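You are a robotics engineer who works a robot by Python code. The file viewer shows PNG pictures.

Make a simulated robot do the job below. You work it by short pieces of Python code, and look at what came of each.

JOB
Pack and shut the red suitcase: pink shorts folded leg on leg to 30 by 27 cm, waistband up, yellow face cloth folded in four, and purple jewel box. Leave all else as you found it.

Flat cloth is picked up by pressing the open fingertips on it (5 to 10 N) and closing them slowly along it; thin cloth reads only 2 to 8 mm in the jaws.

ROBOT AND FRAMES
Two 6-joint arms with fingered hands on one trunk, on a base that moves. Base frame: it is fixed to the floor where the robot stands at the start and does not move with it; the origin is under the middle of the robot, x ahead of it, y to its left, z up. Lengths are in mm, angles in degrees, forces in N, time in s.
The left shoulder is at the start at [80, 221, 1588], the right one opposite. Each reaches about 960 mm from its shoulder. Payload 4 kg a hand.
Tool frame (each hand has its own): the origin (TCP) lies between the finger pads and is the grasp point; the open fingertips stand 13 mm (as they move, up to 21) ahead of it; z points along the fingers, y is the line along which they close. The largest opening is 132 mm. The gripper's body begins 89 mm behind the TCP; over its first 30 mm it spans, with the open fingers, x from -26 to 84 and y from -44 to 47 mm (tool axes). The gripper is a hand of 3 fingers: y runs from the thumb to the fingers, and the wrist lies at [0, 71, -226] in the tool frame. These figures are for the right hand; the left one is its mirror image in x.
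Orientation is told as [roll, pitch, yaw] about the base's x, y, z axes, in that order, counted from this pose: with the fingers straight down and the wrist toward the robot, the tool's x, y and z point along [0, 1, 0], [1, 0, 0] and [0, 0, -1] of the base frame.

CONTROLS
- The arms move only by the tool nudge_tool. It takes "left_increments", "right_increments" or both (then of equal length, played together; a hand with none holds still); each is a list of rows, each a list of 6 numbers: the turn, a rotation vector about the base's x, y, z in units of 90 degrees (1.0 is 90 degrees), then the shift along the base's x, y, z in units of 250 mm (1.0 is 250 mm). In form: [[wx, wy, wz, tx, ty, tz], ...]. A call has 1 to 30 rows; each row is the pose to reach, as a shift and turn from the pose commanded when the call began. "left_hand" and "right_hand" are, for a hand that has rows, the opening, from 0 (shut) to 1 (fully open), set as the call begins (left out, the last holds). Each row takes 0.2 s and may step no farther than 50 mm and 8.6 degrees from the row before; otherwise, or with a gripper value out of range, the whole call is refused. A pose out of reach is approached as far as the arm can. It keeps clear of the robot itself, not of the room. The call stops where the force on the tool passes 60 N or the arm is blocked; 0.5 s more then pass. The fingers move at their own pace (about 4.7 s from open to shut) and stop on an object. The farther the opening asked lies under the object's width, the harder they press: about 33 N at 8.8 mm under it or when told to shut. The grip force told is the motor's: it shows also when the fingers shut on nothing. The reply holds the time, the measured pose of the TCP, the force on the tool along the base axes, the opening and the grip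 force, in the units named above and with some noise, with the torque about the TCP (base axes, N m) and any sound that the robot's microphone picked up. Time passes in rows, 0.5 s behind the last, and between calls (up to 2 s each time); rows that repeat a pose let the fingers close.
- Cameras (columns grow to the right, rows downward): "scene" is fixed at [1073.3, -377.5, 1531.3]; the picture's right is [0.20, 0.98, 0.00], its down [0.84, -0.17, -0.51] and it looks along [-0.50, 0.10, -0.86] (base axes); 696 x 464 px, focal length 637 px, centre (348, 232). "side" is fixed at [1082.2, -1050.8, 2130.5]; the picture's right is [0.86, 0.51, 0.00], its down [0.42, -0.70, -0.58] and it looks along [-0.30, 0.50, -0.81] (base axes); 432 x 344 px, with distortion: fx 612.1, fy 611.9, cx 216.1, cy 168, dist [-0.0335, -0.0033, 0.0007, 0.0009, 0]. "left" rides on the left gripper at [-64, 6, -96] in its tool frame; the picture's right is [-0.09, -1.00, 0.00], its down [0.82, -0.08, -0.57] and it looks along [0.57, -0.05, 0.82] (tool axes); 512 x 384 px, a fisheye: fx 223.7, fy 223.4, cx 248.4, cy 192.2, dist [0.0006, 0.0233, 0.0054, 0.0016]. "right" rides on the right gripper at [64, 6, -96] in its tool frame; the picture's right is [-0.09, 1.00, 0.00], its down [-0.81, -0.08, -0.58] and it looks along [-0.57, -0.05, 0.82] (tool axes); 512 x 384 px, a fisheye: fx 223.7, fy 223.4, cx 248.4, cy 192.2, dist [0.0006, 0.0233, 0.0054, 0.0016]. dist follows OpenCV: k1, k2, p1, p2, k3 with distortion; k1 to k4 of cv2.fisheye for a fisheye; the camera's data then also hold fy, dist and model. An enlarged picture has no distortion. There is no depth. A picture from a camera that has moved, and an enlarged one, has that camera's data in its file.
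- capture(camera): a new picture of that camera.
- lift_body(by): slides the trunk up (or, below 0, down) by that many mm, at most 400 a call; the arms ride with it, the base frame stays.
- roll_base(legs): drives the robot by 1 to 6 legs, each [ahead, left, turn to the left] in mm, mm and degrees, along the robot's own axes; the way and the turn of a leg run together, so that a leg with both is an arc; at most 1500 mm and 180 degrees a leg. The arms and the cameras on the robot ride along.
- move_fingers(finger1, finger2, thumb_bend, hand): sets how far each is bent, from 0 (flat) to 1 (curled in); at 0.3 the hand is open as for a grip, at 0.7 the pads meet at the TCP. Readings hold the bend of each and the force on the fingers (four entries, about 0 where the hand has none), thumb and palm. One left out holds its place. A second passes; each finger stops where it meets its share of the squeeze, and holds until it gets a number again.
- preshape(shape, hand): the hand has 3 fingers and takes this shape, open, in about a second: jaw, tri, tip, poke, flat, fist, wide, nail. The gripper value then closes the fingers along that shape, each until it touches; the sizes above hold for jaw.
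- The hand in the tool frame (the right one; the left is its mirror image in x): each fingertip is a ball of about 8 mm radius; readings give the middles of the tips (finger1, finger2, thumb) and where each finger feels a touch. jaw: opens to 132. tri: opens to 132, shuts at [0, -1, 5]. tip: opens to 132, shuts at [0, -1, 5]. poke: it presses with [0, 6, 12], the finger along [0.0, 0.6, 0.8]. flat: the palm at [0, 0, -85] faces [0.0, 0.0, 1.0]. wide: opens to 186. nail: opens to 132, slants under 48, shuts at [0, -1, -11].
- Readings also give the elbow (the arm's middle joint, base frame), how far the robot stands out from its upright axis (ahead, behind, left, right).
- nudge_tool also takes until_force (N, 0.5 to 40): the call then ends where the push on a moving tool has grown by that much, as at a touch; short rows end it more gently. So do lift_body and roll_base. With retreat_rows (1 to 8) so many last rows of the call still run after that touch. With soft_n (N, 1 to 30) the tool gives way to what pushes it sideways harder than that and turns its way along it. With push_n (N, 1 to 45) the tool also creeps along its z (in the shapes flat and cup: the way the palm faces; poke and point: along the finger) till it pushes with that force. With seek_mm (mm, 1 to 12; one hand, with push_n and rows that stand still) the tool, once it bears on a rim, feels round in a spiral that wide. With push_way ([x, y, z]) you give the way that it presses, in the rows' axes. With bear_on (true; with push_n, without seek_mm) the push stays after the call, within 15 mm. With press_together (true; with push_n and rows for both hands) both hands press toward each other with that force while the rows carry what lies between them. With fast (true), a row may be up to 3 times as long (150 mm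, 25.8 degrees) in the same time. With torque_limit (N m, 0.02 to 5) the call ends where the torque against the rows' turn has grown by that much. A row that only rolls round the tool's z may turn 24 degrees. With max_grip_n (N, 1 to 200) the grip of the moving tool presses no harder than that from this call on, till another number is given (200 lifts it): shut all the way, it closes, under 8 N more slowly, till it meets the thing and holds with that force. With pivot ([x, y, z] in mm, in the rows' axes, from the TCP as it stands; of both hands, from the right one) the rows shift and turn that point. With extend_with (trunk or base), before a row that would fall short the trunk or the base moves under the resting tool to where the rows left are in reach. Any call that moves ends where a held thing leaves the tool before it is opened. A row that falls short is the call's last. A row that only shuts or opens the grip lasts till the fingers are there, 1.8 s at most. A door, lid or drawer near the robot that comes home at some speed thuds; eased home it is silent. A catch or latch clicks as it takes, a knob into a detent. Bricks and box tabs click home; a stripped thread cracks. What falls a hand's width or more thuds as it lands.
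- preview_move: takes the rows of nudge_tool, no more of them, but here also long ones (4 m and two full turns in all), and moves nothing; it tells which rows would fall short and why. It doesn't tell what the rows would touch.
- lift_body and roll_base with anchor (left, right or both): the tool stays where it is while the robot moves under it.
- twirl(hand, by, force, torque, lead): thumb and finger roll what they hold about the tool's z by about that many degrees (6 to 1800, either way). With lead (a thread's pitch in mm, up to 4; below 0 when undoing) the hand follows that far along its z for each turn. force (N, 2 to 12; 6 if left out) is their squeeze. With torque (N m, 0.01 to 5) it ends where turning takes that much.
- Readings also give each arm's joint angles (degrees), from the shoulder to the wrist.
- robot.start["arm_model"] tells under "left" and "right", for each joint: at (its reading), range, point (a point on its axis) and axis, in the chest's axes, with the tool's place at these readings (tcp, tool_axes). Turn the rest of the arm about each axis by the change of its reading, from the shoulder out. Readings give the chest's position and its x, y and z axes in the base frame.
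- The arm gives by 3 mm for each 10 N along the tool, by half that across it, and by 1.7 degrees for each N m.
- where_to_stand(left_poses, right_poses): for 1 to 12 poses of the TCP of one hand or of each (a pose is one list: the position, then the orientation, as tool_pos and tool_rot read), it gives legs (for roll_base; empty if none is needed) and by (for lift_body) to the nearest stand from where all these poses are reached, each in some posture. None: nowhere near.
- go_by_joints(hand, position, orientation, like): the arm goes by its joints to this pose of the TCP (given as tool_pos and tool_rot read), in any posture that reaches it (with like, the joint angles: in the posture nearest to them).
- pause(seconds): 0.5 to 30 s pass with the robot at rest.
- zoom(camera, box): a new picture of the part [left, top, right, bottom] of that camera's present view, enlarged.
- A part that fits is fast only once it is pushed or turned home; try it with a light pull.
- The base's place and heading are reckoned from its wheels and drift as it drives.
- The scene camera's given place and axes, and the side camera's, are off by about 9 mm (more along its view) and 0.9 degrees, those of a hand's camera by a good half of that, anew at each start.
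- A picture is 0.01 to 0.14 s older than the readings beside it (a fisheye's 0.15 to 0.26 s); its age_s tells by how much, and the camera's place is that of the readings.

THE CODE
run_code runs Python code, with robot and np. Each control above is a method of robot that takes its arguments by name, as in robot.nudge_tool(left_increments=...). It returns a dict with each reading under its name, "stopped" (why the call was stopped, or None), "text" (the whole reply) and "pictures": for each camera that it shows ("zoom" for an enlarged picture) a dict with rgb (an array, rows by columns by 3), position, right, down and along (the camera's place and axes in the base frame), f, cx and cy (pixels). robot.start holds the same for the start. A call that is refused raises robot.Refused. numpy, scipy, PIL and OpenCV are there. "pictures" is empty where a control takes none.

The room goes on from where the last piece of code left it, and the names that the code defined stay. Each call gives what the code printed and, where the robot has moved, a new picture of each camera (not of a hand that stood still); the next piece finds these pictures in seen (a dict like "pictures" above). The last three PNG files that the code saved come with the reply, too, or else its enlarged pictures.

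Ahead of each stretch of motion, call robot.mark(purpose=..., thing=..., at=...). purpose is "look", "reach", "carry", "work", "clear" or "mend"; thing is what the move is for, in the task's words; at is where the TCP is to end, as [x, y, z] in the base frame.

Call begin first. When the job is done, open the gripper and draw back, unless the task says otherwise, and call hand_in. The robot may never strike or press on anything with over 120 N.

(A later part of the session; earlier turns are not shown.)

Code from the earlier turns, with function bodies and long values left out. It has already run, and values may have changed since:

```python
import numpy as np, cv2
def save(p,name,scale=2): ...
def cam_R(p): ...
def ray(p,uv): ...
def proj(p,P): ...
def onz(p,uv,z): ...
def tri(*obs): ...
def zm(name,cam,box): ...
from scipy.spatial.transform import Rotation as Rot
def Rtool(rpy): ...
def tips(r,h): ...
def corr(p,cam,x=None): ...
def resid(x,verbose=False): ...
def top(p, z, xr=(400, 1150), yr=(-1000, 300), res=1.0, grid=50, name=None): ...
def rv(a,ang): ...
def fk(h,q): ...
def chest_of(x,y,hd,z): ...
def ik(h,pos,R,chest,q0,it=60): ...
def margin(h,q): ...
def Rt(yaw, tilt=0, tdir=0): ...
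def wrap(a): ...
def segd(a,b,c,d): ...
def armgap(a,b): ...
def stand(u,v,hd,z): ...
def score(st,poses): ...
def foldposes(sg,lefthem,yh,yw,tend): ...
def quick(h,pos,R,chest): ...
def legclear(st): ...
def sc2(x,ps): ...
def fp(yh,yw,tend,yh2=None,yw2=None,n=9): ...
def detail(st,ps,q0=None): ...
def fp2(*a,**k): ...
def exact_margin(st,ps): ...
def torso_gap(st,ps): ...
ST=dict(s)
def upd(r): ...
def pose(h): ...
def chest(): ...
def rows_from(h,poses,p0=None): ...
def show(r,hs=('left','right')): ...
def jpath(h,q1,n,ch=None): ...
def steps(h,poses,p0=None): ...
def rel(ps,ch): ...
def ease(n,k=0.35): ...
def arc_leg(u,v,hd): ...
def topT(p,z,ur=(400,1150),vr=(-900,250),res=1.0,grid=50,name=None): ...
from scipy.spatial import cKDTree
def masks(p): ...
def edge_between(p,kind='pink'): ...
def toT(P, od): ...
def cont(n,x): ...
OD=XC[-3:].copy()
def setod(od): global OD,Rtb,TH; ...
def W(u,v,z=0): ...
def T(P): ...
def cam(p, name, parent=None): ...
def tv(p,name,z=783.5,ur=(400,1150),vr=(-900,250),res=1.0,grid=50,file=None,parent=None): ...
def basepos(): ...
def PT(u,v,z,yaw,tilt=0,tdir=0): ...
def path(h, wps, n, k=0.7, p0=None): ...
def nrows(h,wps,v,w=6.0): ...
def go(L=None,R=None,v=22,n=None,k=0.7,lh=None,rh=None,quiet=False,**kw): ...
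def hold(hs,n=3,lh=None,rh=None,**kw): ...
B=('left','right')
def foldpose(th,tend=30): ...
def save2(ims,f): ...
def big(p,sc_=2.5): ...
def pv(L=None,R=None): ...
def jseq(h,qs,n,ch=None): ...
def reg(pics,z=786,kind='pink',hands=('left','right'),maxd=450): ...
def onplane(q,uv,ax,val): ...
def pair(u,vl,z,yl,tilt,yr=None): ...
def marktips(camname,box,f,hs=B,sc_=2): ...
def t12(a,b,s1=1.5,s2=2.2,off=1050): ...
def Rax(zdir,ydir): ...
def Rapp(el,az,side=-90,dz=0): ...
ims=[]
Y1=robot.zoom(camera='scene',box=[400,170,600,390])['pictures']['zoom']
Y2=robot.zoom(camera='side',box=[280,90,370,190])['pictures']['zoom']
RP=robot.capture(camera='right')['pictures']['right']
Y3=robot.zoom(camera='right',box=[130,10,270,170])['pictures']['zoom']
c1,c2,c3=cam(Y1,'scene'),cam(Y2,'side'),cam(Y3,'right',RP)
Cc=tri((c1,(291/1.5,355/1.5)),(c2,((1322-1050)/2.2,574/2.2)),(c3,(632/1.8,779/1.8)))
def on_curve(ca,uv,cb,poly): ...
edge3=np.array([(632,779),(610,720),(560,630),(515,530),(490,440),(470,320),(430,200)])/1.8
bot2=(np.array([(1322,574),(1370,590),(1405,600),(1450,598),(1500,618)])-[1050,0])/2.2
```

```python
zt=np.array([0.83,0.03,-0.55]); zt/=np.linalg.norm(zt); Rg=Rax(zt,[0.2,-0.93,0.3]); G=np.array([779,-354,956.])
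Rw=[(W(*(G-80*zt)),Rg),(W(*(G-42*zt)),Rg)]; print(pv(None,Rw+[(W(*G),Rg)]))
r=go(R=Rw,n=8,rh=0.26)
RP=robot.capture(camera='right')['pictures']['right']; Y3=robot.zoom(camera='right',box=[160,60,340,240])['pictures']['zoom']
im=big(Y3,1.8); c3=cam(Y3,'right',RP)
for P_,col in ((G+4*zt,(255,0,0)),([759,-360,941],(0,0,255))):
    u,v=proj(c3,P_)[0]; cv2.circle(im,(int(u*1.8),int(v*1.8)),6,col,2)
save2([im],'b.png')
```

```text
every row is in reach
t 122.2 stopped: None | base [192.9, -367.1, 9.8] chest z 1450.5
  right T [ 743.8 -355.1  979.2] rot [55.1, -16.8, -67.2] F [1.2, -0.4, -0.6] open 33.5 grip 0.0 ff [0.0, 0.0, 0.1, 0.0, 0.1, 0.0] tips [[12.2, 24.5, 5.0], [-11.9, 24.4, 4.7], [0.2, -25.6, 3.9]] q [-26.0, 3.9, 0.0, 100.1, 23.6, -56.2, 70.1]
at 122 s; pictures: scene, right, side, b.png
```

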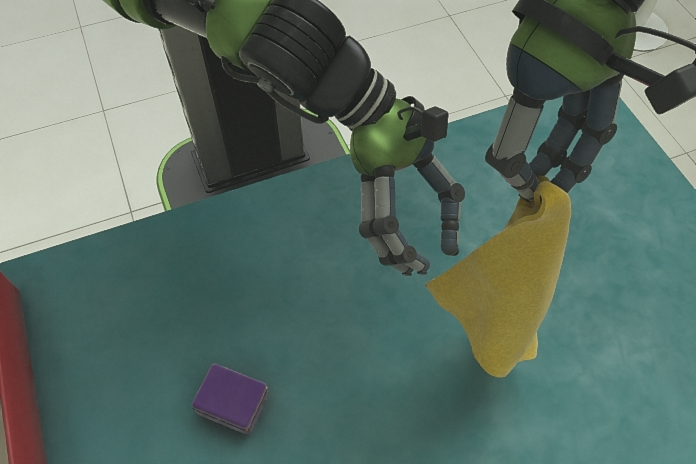

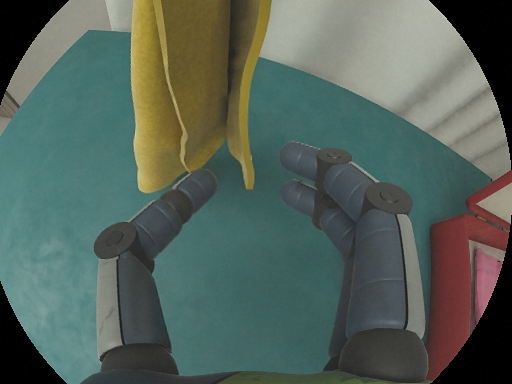

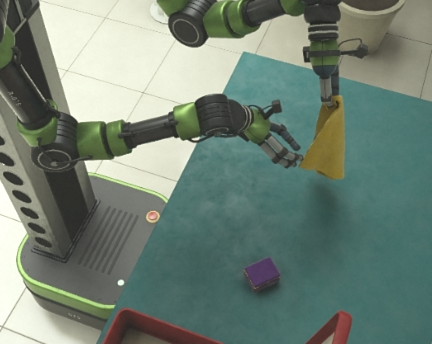

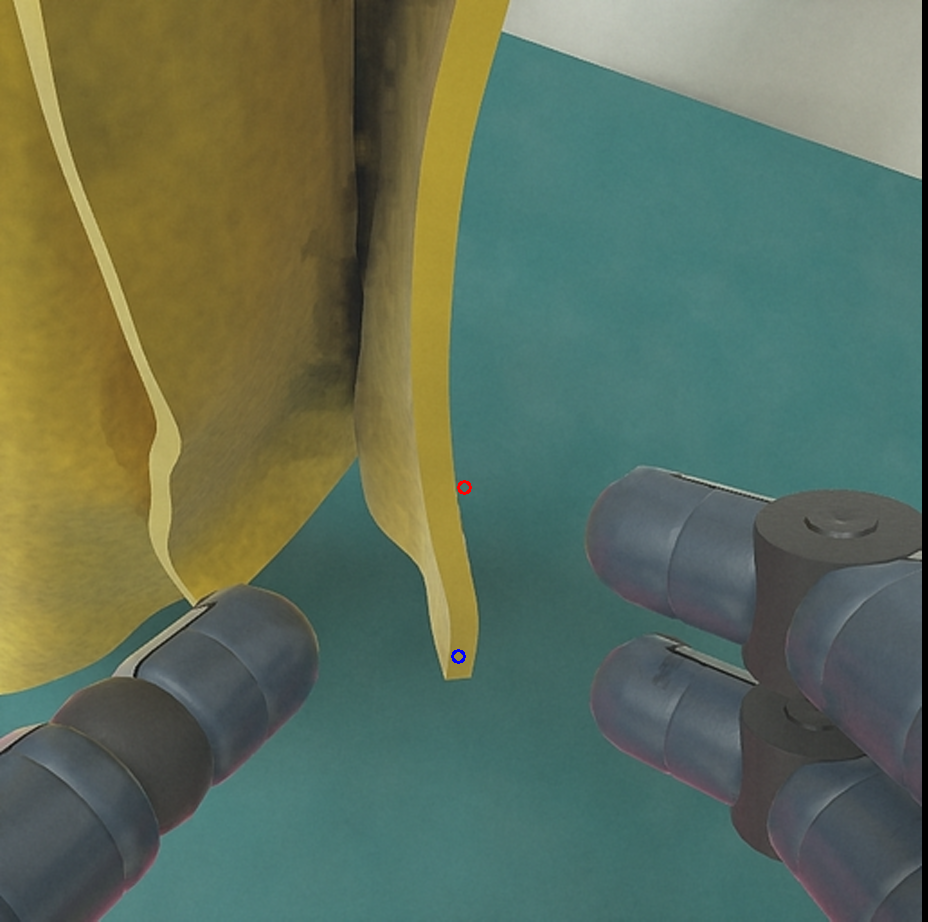

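```python
G=np.array([778,-353,958.])
r=go(R=[(W(*G),Rg)],n=4)
r=hold(('right',),3,rh=0)
Y3=robot.zoom(camera='right',box=[160,80,340,260])['pictures']['zoom']; Y1=robot.zoom(camera='scene',box=[380,170,600,390])['pictures']['zoom']; save2([big(Y3,1.4),big(Y1,1.4)],'b.png')
```

```text
t 123.5 stopped: None | base [192.9, -367.1, 9.8] chest z 1450.5
  right T [ 778.4 -353.2  957.6] rot [54.6, -16.5, -67.1] F [0.7, -0.9, -0.1] open 33.5 grip 0.1 ff [0.0, 0.0, 0.1, 0.1, 0.1, 0.0] tips [[12.2, 24.5, 5.0], [-11.9, 24.4, 4.7], [0.2, -25.6, 3.9]] q [-24.1, 8.6, 0.0, 90.9, 26.7, -53.2, 66.0]
t 126.1 stopped: None | base [192.9, -367.1, 9.8] chest z 1450.5
  right T [ 778.2 -353.3  957.5] rot [54.5, -16.5, -67.1] F [0.6, -0.6, 0.1] open 0.0 grip 32.4 ff [0.0, 0.0, 0.0, 0.0, 0.0, 0.0] tips [[12.1, 3.1, 6.1], [-12.0, 5.4, 4.3], [0.7, -7.9, 3.6]] q [-24.1, 8.6, 0.0, 90.9, 26.7, -53.3, 66.1]
at 126 s; pictures: scene, right, side, b.png
```

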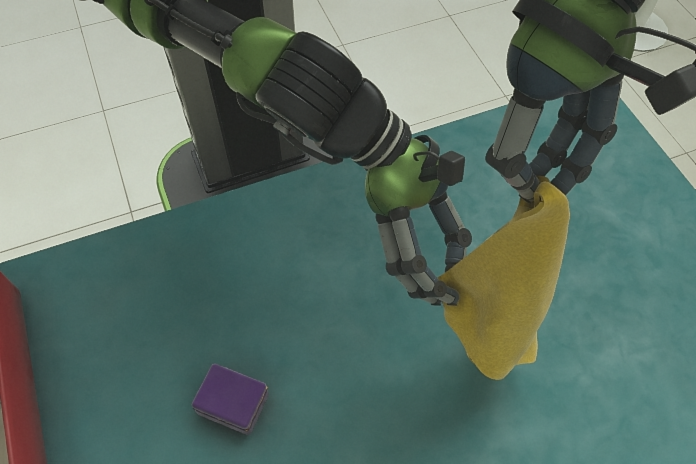

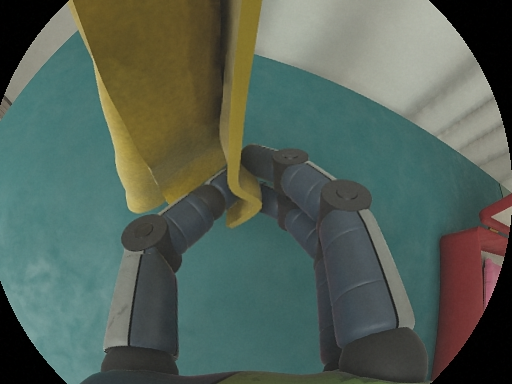

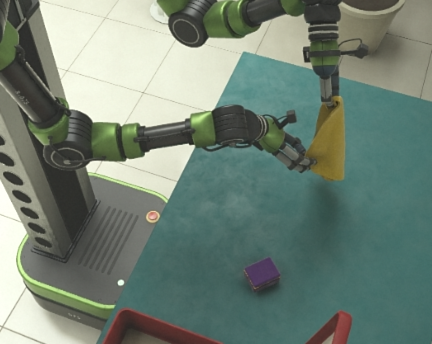

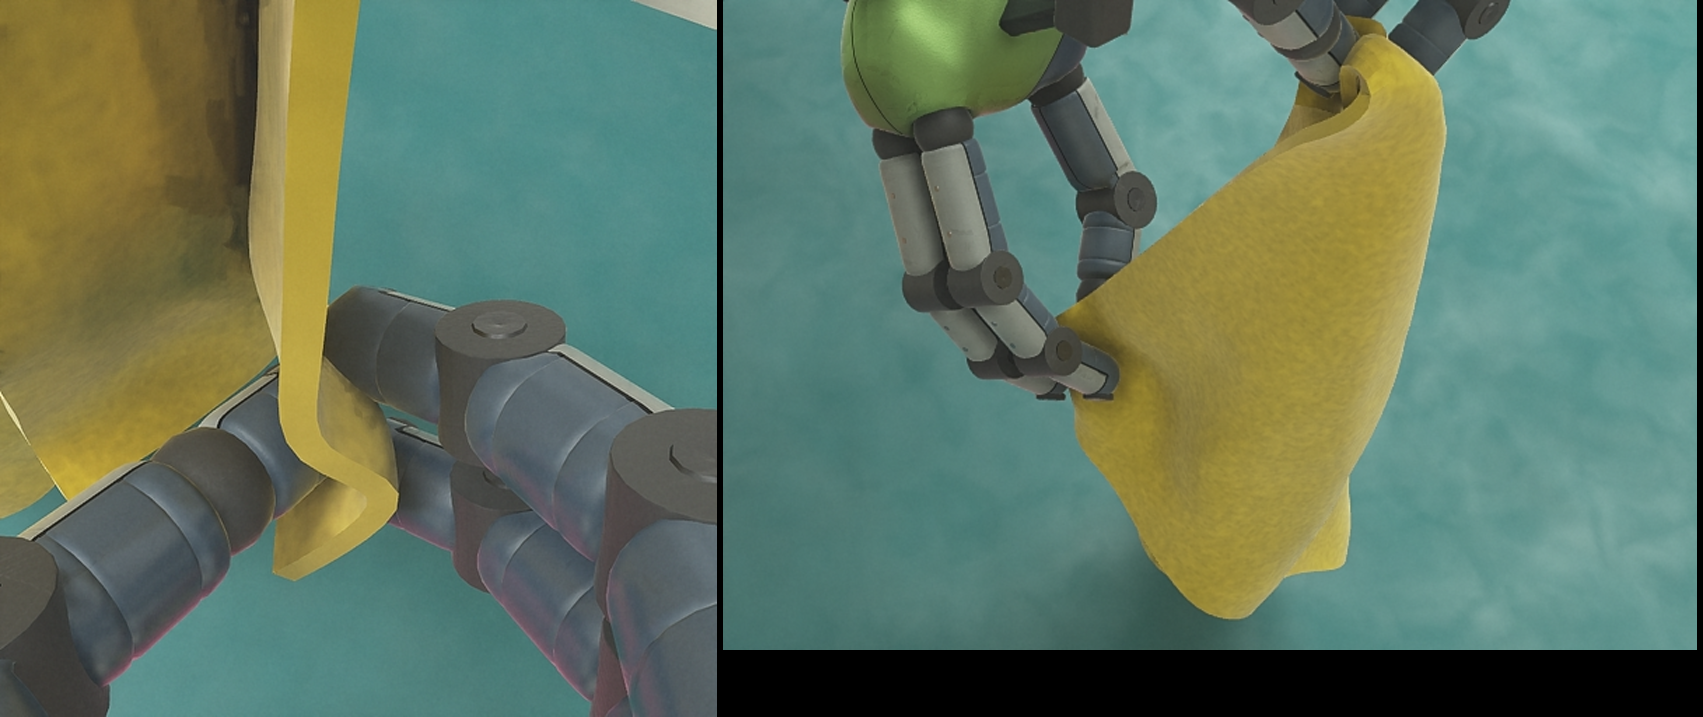

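```python
def pairY(u,z,d=205,y=15,t=50,vc=-385): return PT(u,vc+d/2,z,y,t,180),PT(u,vc-d/2,z,-y,t,180)
Lw=[PT(755,-288,1120,65,32,175),pairY(690,1075)[0]]; Rw=[PT(745,-430,1005,-45,55,-177),pairY(690,1075)[1]]
print(np.degrees(Rot.from_matrix(pose('right')[1]@Rw[0][1].T).magnitude()))
pl,pr=path('left',Lw,20),path('right',Rw,20); print([round(np.linalg.norm(a[0]-b[0])) for a,b in zip(pl,pr)])
q0={h:ST[h+'_joint angles'] for h in B}; detail(basepos(),list(zip(pl,pr))[1::3]+[pairY(*a) for a in((570,1020),(740,900),(640,805))],q0); print(pv(pl,pr))
```

```text
22.504290777463336
[183, 182, 181, 180, 180, 180, 181, 182, 183, 184, 186, 188, 190, 193, 196, 198, 200, 202, 204, 205]
 l e0 re 190 elz1155 q[  -6   32   97   40 -100  114] r e0 re 165 elz1087 q[-23   9  91  27 -56  64] gap 162
 l e0 re 207 elz1144 q[  -6   30  101   41 -104  103] r e0 re 189 elz1084 q[-20   7  97  25 -65  59] gap 164
 l e0 re 230 elz1128 q[  -6   25  106   40 -109   86] r e0 re 218 elz1082 q[-17   6 104  23 -77  53] gap 172
 l e0 re 254 elz1115 q[  -8   21  111   33 -115   69] r e0 re 248 elz1082 q[-16   6 110  19 -90  46] gap 181
 l e22 re 277 elz1101 q[ -11   16  116   23 -115   52] r e0 re 275 elz1083 q[ -15    6  116   15 -102   40] gap 191
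 l e19 re 295 elz1090 q[ -14   11  120   13 -115   37] r e0 re 295 elz1083 q[ -15    7  120   10 -111   34] gap 200
 l e9 re 305 elz1084 q[ -15    7  122    7 -115   29] r e7 re 306 elz1084 q[ -16    7  122    7 -115   31] gap 205
 l e0 re 371 elz1077 q[ -22  -14  134    5 -107   34] r e0 re 370 elz1078 q[ -23  -14  134    5 -106   36] gap 205
 l e0 re 169 elz1082 q[-13   6  92   7 -86  24] r e0 re 170 elz1083 q[-14   6  93   7 -86  25] gap 205
 l e0 re 166 elz1074 q[-17  -7  92   6 -71  26] r e0 re 166 elz1074 q[-18  -7  92   6 -71  28] gap 205
left hand would fall short: row 12, 13, 14, 15, 16, 17, 18, 19, 20 (row 12: joint 5 at its end (1 is at the shoulder); short by 5.0 mm and 3.0 degrees; the last pose is in reach with the trunk moved by 50.0 mm; with extend_with the robot looks for a place from
at 126 s; pictures: scene, side
```

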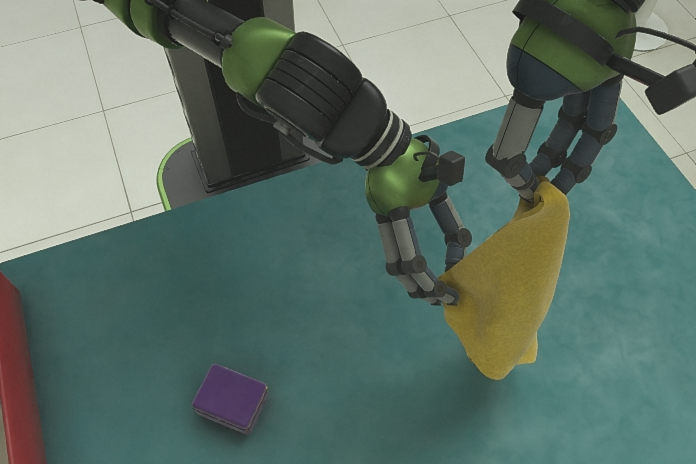

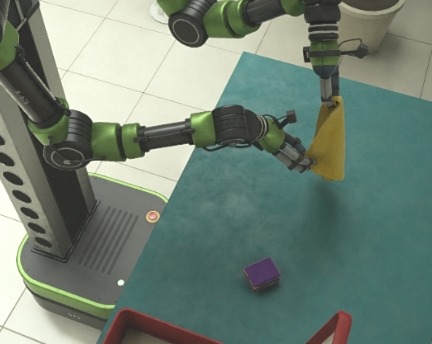

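```python
E_=pairY(680,1062,205,22,58)
Lw=[PT(755,-290,1115,70,42,175),E_[0]]; Rw=[PT(745,-432,1000,-47,57,-177),E_[1]]
pl,pr=path('left',Lw,20),path('right',Rw,20); print([round(np.linalg.norm(a[0]-b[0])) for a,b in zip(pl,pr)])
detail(basepos(),list(zip(pl,pr))[1::3],q0); t_=pv(pl,pr); print(t_)
if t_.startswith('every row'):
    robot.mark(purpose='work',thing='yellow face cloth',at=E_[0][0].tolist())
    r=go(L=Lw,R=Rw,n=20)
```

```text
[183, 182, 182, 181, 180, 180, 180, 181, 181, 182, 184, 186, 188, 190, 193, 196, 199, 201, 204, 205]
 l e0 re 193 elz1152 q[ -7  32  98  40 -99 114] r e0 re 163 elz1087 q[-23   9  91  27 -56  64] gap 162
 l e0 re 220 elz1134 q[ -7  27 104  39 -99 102] r e0 re 183 elz1084 q[-21   7  96  26 -62  59] gap 164
 l e0 re 253 elz1110 q[ -6  20 111  39 -99  85] r e0 re 211 elz1081 q[-18   5 102  24 -71  54] gap 171
 l e0 re 278 elz1096 q[  -8   14  116   33 -102   68] r e0 re 242 elz1079 q[-16   3 109  21 -81  48] gap 179
 l e0 re 299 elz1085 q[ -11    8  121   23 -104   52] r e0 re 276 elz1077 q[-15   1 116  15 -90  42] gap 189
 l e0 re 314 elz1078 q[ -14    3  124   14 -103   40] r e0 re 305 elz1076 q[-16   0 122  11 -97  37] gap 199
 l e0 re 322 elz1075 q[ -15   -1  125    9 -101   33] r e0 re 323 elz1076 q[ -16   -1  125    8 -101   35] gap 205
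every row is in reach
t 130.8 stopped: None | base [192.9, -367.1, 9.8] chest z 1450.5
  left T [ 680.  -282.7 1062.1] rot [-30.9, -52.0, 46.3] F [2.2, 0.4, 1.2] open 2.5 grip 32.9 ff [0.0, 0.0, 0.0, 0.0, 0.1, 0.0] tips [[-11.3, 6.3, 4.9], [12.4, 3.0, 2.8], [-0.7, -9.3, 1.6]] q [-16.0, -1.4, 0.0, 126.1, 8.4, -101.5, 33.1]
  right T [ 679.3 -487.3 1062.8] rot [31.3, -51.9, -28.3] F [1.0, -0.7, -0.8] open 0.0 grip 32.9 ff [0.1, 0.1, 0.0, 0.0, 0.0, 0.0] tips [[12.1, 3.1, 6.1], [-12.5, 3.6, 5.7], [0.1, -7.1, 3.5]] q [-16.2, -2.0, 0.0, 126.7, 7.9, -101.2, 34.7]
at 131 s; pictures: scene, right, left, side
```

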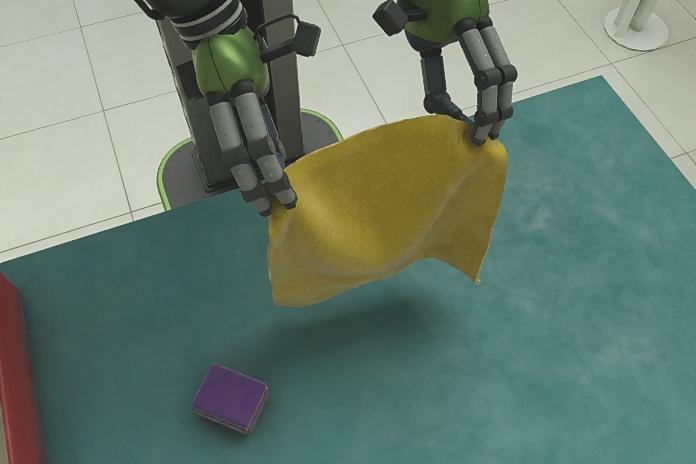

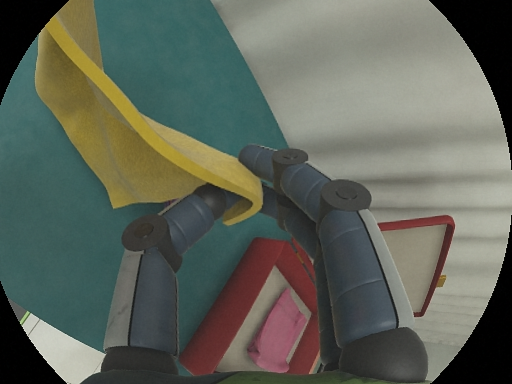

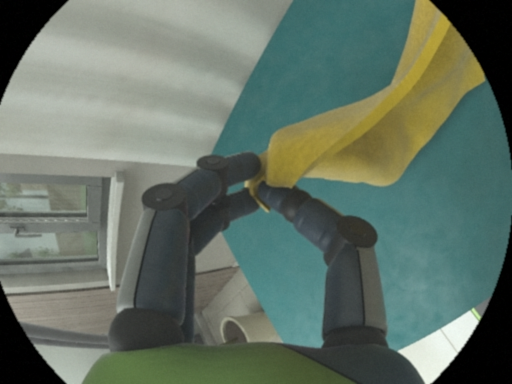

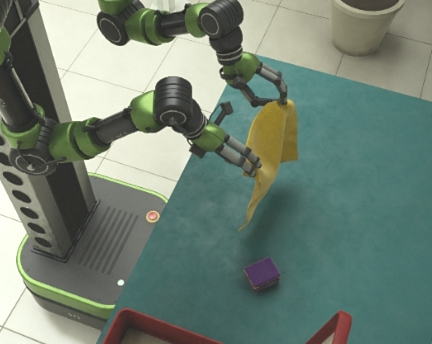

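```python
Y1=robot.zoom(camera='scene',box=[230,90,540,320])['pictures']['zoom']; Y2=robot.zoom(camera='side',box=[200,70,330,240])['pictures']['zoom']
save2([big(Y1,1.5),big(Y2,2.2)],'a.png')
Y3=robot.zoom(camera='left',box=[200,80,380,260])['pictures']['zoom']; Y4=robot.zoom(camera='right',box=[130,80,310,260])['pictures']['zoom']; save2([big(Y3,1.4),big(Y4,1.4)],'b.png')
```

```text
at 134 s; pictures: b.png
```

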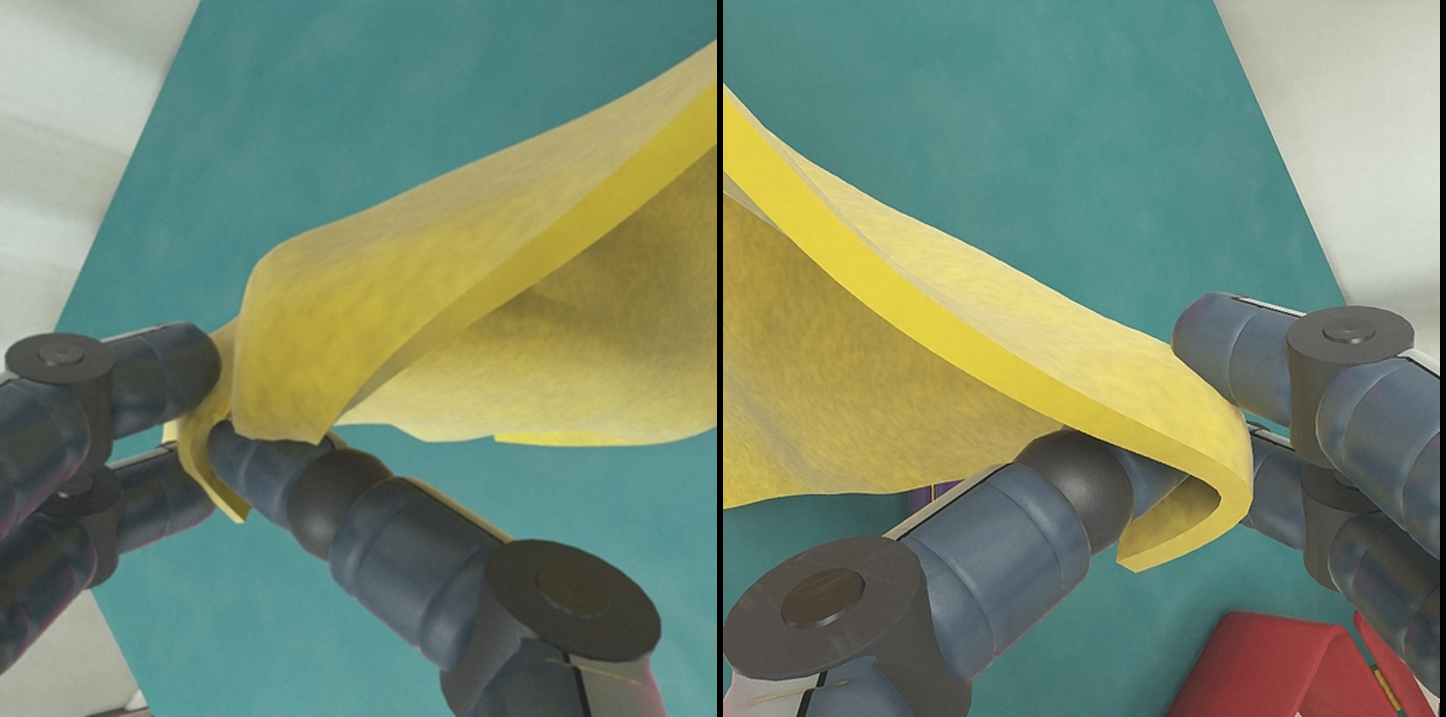

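View /workdir/runs/start0/a.png

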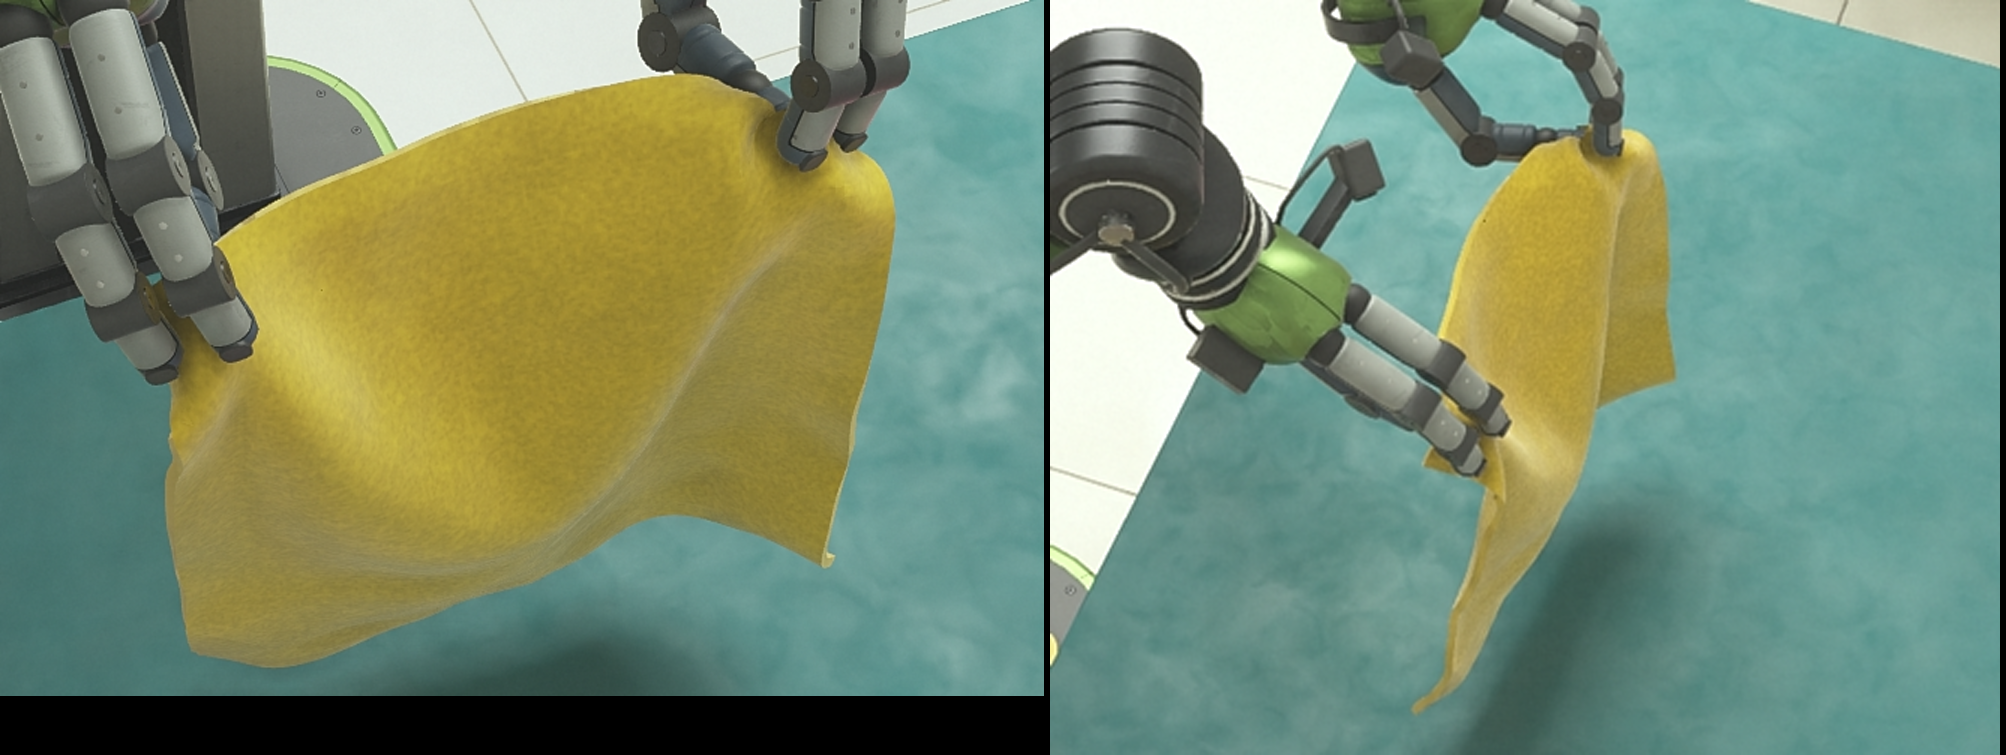

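```python
c1,c2=cam(Y1,'scene'),cam(Y2,'side')
print('A',t12((828,563),(1675,378)),'D',t12((188,650),(1415,712)))
top2=(np.array([(1545,145),(1500,178),(1465,240),(1450,290),(1438,335)])-[1050,0])/2.2
for uv in((680,76),(530,102),(390,157),(290,200)): print(on_curve(c1,np.array(uv)/1.5,c2,top2))
print(T(tips(ST,'left')).round(),T(tips(ST,'right')).round())
```

```text
A (array([ 742.3, -262.3,  853.7]), [0.0, 0.0]) D (array([ 669.6, -506.4,  820.5]), [0.1, 0.1])
(array([ 656.9, -319. , 1073.9]), np.float64(0.1))
(array([ 643.6, -363.5, 1066. ]), np.float64(0.2))
(array([ 645.9, -411.7, 1063.3]), np.float64(0.1))
(array([ 655.3, -447.7, 1070.2]), np.float64(6.6))
[[ 689. -291. 1068.]
 [ 681. -270. 1059.]
 [ 677. -287. 1054.]] [[ 688. -477. 1066.]
 [ 683. -500. 1059.]
 [ 679. -485. 1055.]]
at 134 s; pictures: none, as the robot has not moved
```

```python
def pY(u,z,dz=0,du=0,d=224,y=20,t=58,vc=-355): return PT(u+du,vc+d/2,z+dz,y,t,180),PT(u,vc-d/2,z,-y,t,180)
seq=[pY(600,1045,-18,d=222,vc=-365),pY(570,1022,-22),pY(640,995,-20),pY(720,955,-16,-4),pY(790,905,-12,-8)]
detail(basepos(),seq,{h:ST[h+'_joint angles'] for h in B}); t_=pv([a for a,b in seq],[b for a,b in seq]); print(t_)
if t_.startswith('every row'):
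    r=go(L=[a for a,b in seq[:2]],R=[b for a,b in seq[:2]],n=8)
    r=go(L=[a for a,b in seq[2:]],R=[b for a,b in seq[2:]],n=14,k=0.4)
```

```text
l e0 re 366 elz1080 q[-14 -16 133   8 -95  29] r e0 re 369 elz1077 q[-24 -13 134   4 -98  39] gap 223
 l e0 re 368 elz1090 q[-13 -23 134   8 -89  28] r e0 re 370 elz1083 q[-29 -18 134   2 -93  43] gap 225
 l e0 re 304 elz1076 q[-10 -13 122   9 -87  24] r e0 re 306 elz1075 q[-23 -10 122   4 -90  37] gap 225
 l e0 re 225 elz1074 q[ -8  -2 105  10 -82  22] r e0 re 223 elz1076 q[-18   0 105   6 -83  32] gap 225
 l e0 re 145 elz1084 q[ -7   7  86  11 -73  19] r e0 re 140 elz1089 q[-15  10  85   8 -73  28] gap 224
every row is in reach
t 135.8 stopped: None | base [192.9, -367.2, 9.8] chest z 1450.5
  left T [ 569.4 -242.9 1000.2] rot [-28.9, -52.8, 43.9] F [2.2, -1.1, 1.3] open 2.5 grip 32.7 ff [0.0, 0.0, 0.0, 0.1, 0.0, 0.0] tips [[-11.3, 6.3, 4.9], [12.4, 3.0, 2.8], [-0.7, -9.3, 1.6]] q [-14.1, -23.9, 0.0, 134.4, 8.1, -88.4, 28.1]
  right T [ 570.2 -466.7 1021.5] rot [28.9, -52.6, -25.4] F [0.6, 0.0, -0.8] open 0.0 grip 33.1 ff [0.0, 0.0, 0.0, 0.1, 0.0, 0.0] tips [[12.6, 3.2, 6.1], [-12.5, 3.6, 5.7], [0.1, -7.1, 3.5]] q [-29.0, -19.0, 0.0, 134.8, 1.8, -92.4, 43.5]
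t 139.2 stopped: None | base [192.9, -367.1, 9.8] chest z 1450.5
  left T [ 782.6 -243.5  893.3] rot [-28.9, -52.8, 43.9] F [1.7, -0.5, 1.4] open 2.5 grip 33.2 ff [0.0, 0.0, 0.0, 0.0, 0.0, 0.0] tips [[-11.3, 6.3, 4.9], [12.4, 3.0, 2.8], [-0.7, -9.3, 1.6]] q [-7.5, 6.7, 0.0, 87.7, 10.9, -73.4, 19.0]
  right T [ 790.3 -467.   905.4] rot [29.0, -53.0, -25.5] F [0.9, -0.4, -0.5] open 0.0 grip 33.0 ff [0.1, 0.0, 0.1, 0.1, 0.0, 0.1] tips [[12.6, 3.2, 6.1], [-12.5, 3.6, 5.7], [0.1, -7.1, 3.5]] q [-14.9, 9.0, 0.0, 86.7, 7.4, -73.1, 28.1]
at 139 s; pictures: scene, right, left, side
```

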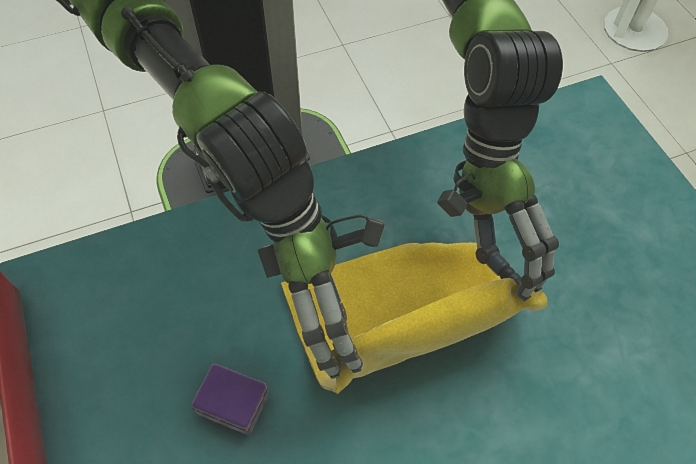

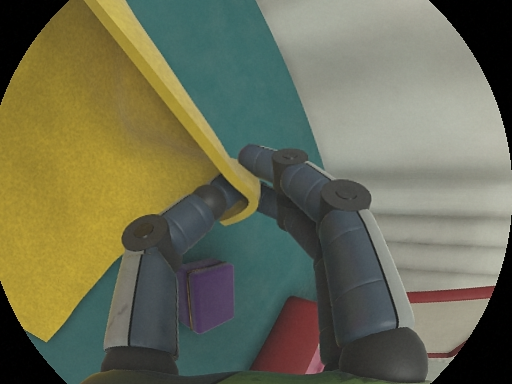

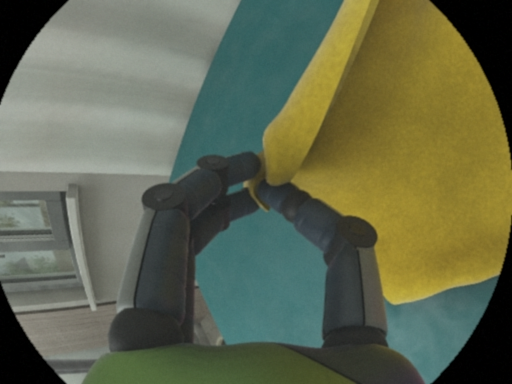

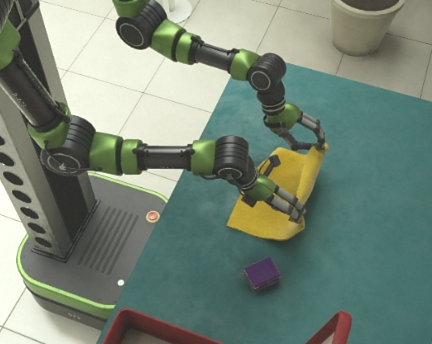

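```python
S8=dict(seen)
kw=dict(ur=(580,880),vr=(-530,-180),res=0.7,grid=25)
save2([tv(S8[c],c,z=784,**kw) for c in('scene','side','left')],'a.png')
Y1=robot.zoom(camera='scene',box=[380,200,570,330])['pictures']['zoom']; Y2=robot.zoom(camera='side',box=[220,130,340,250])['pictures']['zoom']
save2([big(Y1,1.4),big(Y2,2.0)],'b.png')
Y3=robot.zoom(camera='left',box=[300,170,500,370])['pictures']['zoom']; save2([big(Y3,1.6)],'c.png')
```

```text
at 139 s; pictures: a.png, b.png, c.png
```

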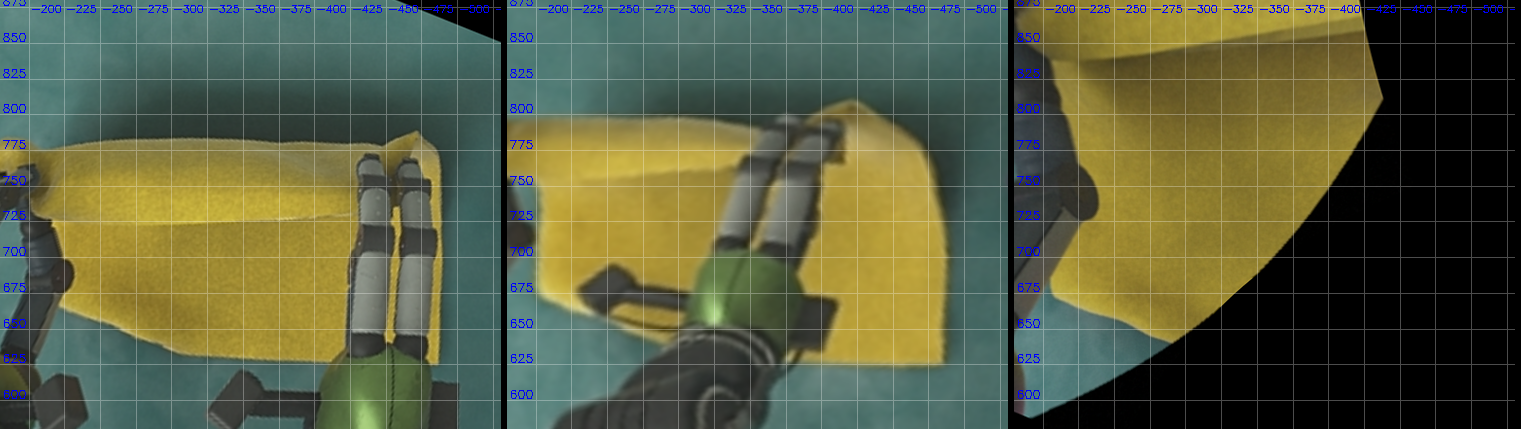

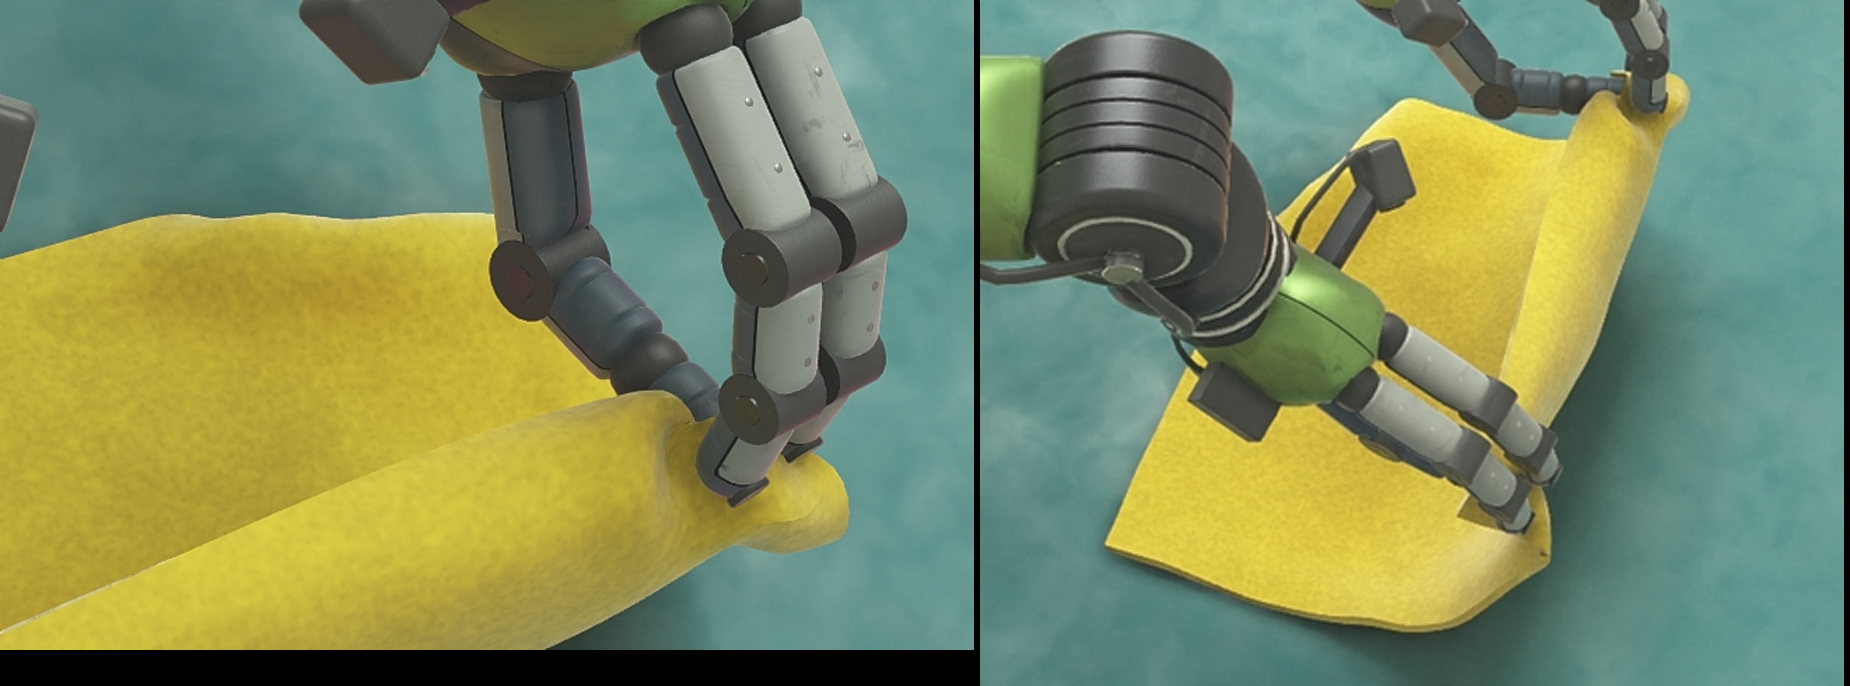

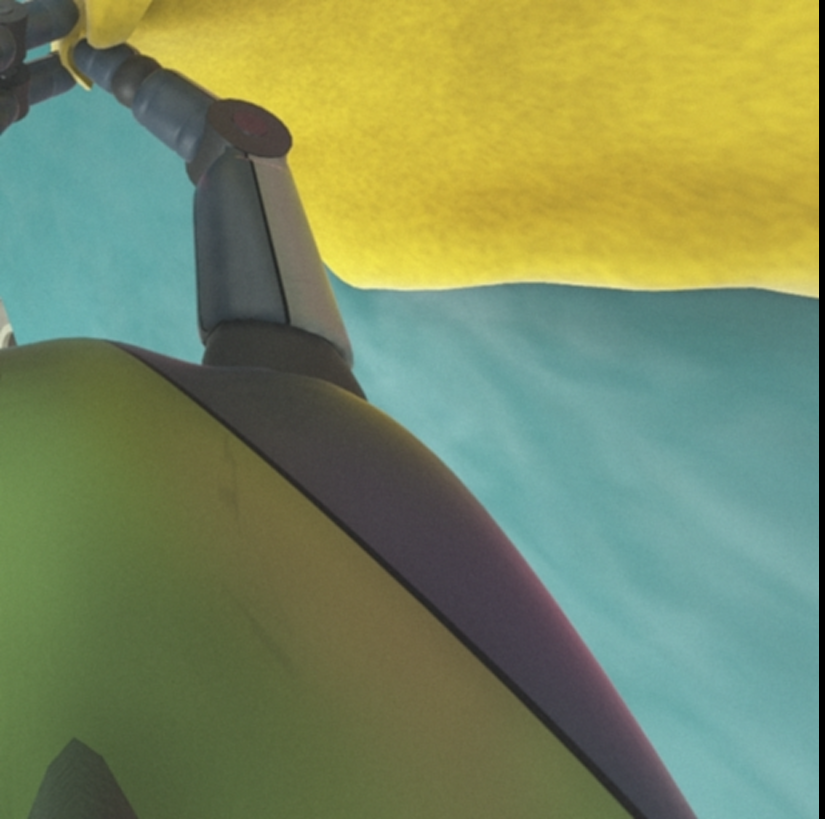

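```python
robot.mark(purpose='mend',thing='yellow face cloth',at=pY(790,1045,-20)[0][0].tolist())
seq=[pY(800,980,-16,-4),pY(785,1048,-20,0)]
t_=pv([a for a,b in seq],[b for a,b in seq]); print(t_)
r=go(L=[a for a,b in seq],R=[b for a,b in seq],n=11)
```

```text
every row is in reach
t 142.3 stopped: None | base [192.9, -367.1, 9.8] chest z 1450.5
  left T [ 785.2 -242.7 1027.7] rot [-28.4, -53.0, 43.4] F [2.3, -0.7, 1.1] open 2.5 grip 33.3 ff [0.1, 0.0, 0.0, 0.0, 0.0, 0.0] tips [[-11.3, 6.3, 4.9], [12.4, 3.0, 2.8], [-0.7, -9.3, 1.6]] q [-7.6, 10.2, 0.0, 106.0, 10.1, -94.9, 22.9]
  right T [ 785.1 -467.  1047.7] rot [28.2, -53.0, -24.8] F [0.5, 0.3, -1.2] open 0.0 grip 32.5 ff [0.0, 0.0, 0.0, 0.0, 0.0, 0.0] tips [[12.6, 3.2, 6.1], [-12.5, 3.6, 5.7], [0.1, -7.1, 3.5]] q [-15.2, 12.5, 0.0, 106.4, 6.7, -96.6, 31.2]
at 142 s; pictures: scene, right, left, side
```

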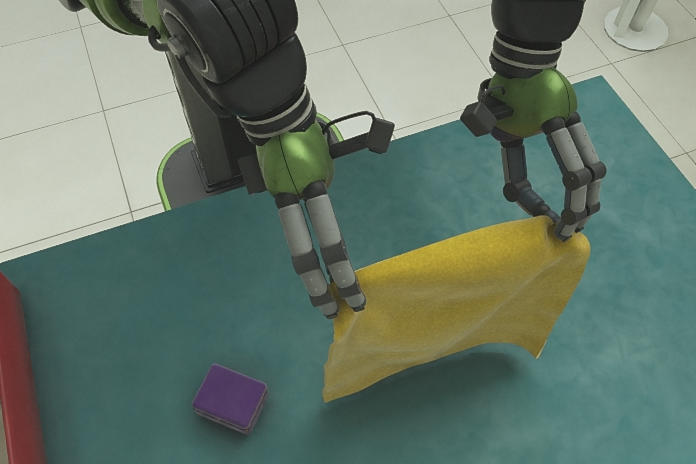

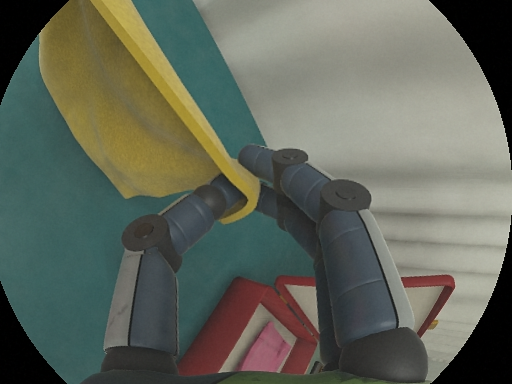

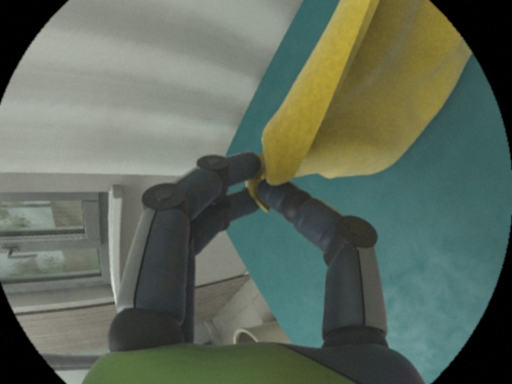

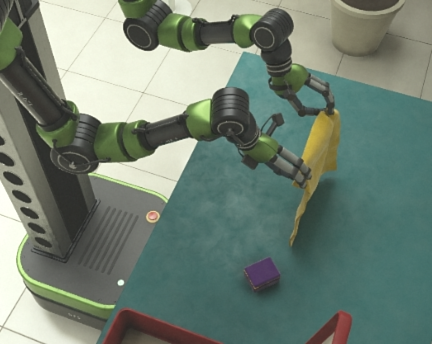

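```python
robot.mark(purpose='work',thing='yellow face cloth',at=pY(700,805)[0][0].tolist())
seq=[pY(762,1020,-21),pY(700,998,-20,3),pY(630,955,-16,8),pY(565,900,-12,12,t=52)]
t_=pv([a for a,b in seq],[b for a,b in seq]); print(t_)
if t_.startswith('every row'): r=go(L=[a for a,b in seq],R=[b for a,b in seq],n=16,k=0.4)
```

```text
every row is in reach
t 146.4 stopped: None | base [192.9, -367.2, 9.8] chest z 1450.5
  left T [ 576.6 -243.   888.3] rot [-23.5, -47.6, 40.0] F [2.3, -0.9, 1.4] open 2.5 grip 32.9 ff [0.0, 0.0, 0.1, 0.1, 0.1, 0.1] tips [[-11.3, 6.3, 4.9], [12.4, 3.0, 2.8], [-0.7, -9.3, 1.6]] q [-12.9, -21.3, 0.0, 116.5, 9.7, -79.4, 26.1]
  right T [ 564.1 -467.6  900.1] rot [23.5, -47.6, -21.4] F [1.2, 0.5, -0.8] open 0.0 grip 32.5 ff [0.0, 0.0, 0.0, 0.0, 0.1, 0.1] tips [[12.6, 3.2, 6.1], [-12.5, 3.6, 5.7], [0.1, -7.1, 3.5]] q [-27.5, -20.3, 0.0, 117.7, 5.0, -79.5, 42.2]
at 146 s; pictures: scene, right, left, side
```

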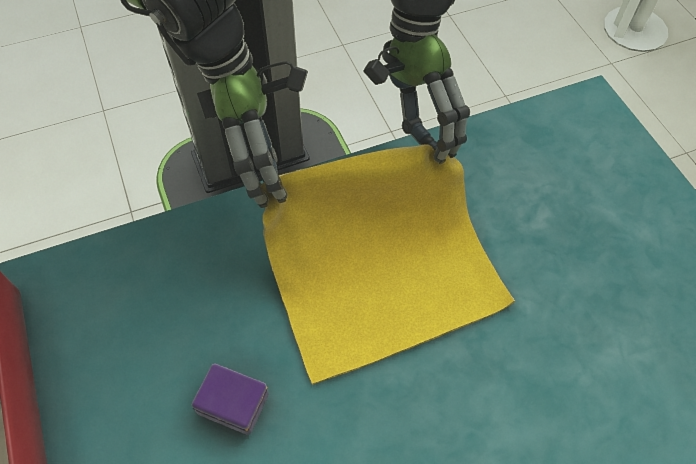

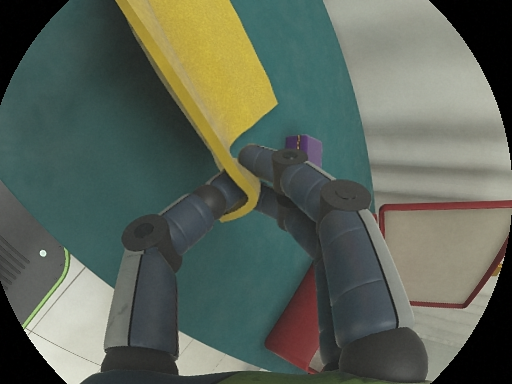

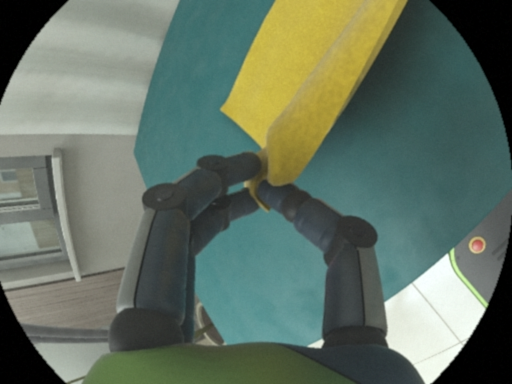

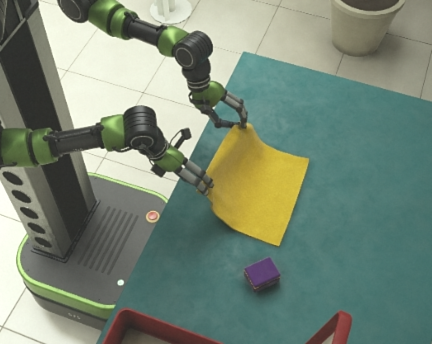

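```python
S9=dict(seen)
Y1=robot.zoom(camera='scene',box=[230,130,540,400])['pictures']['zoom']; Y2=robot.zoom(camera='side',box=[185,110,325,255])['pictures']['zoom']
kw=dict(ur=(500,820),vr=(-520,-180),res=0.5,grid=25)
save2([tv(Y1,'scene',z=784,**kw),tv(Y2,'side',z=784,**kw)],'a.png')
save2([big(Y1,1.5),big(Y2,2.2)],'b.png')
```

```text
at 146 s; pictures: a.png
```

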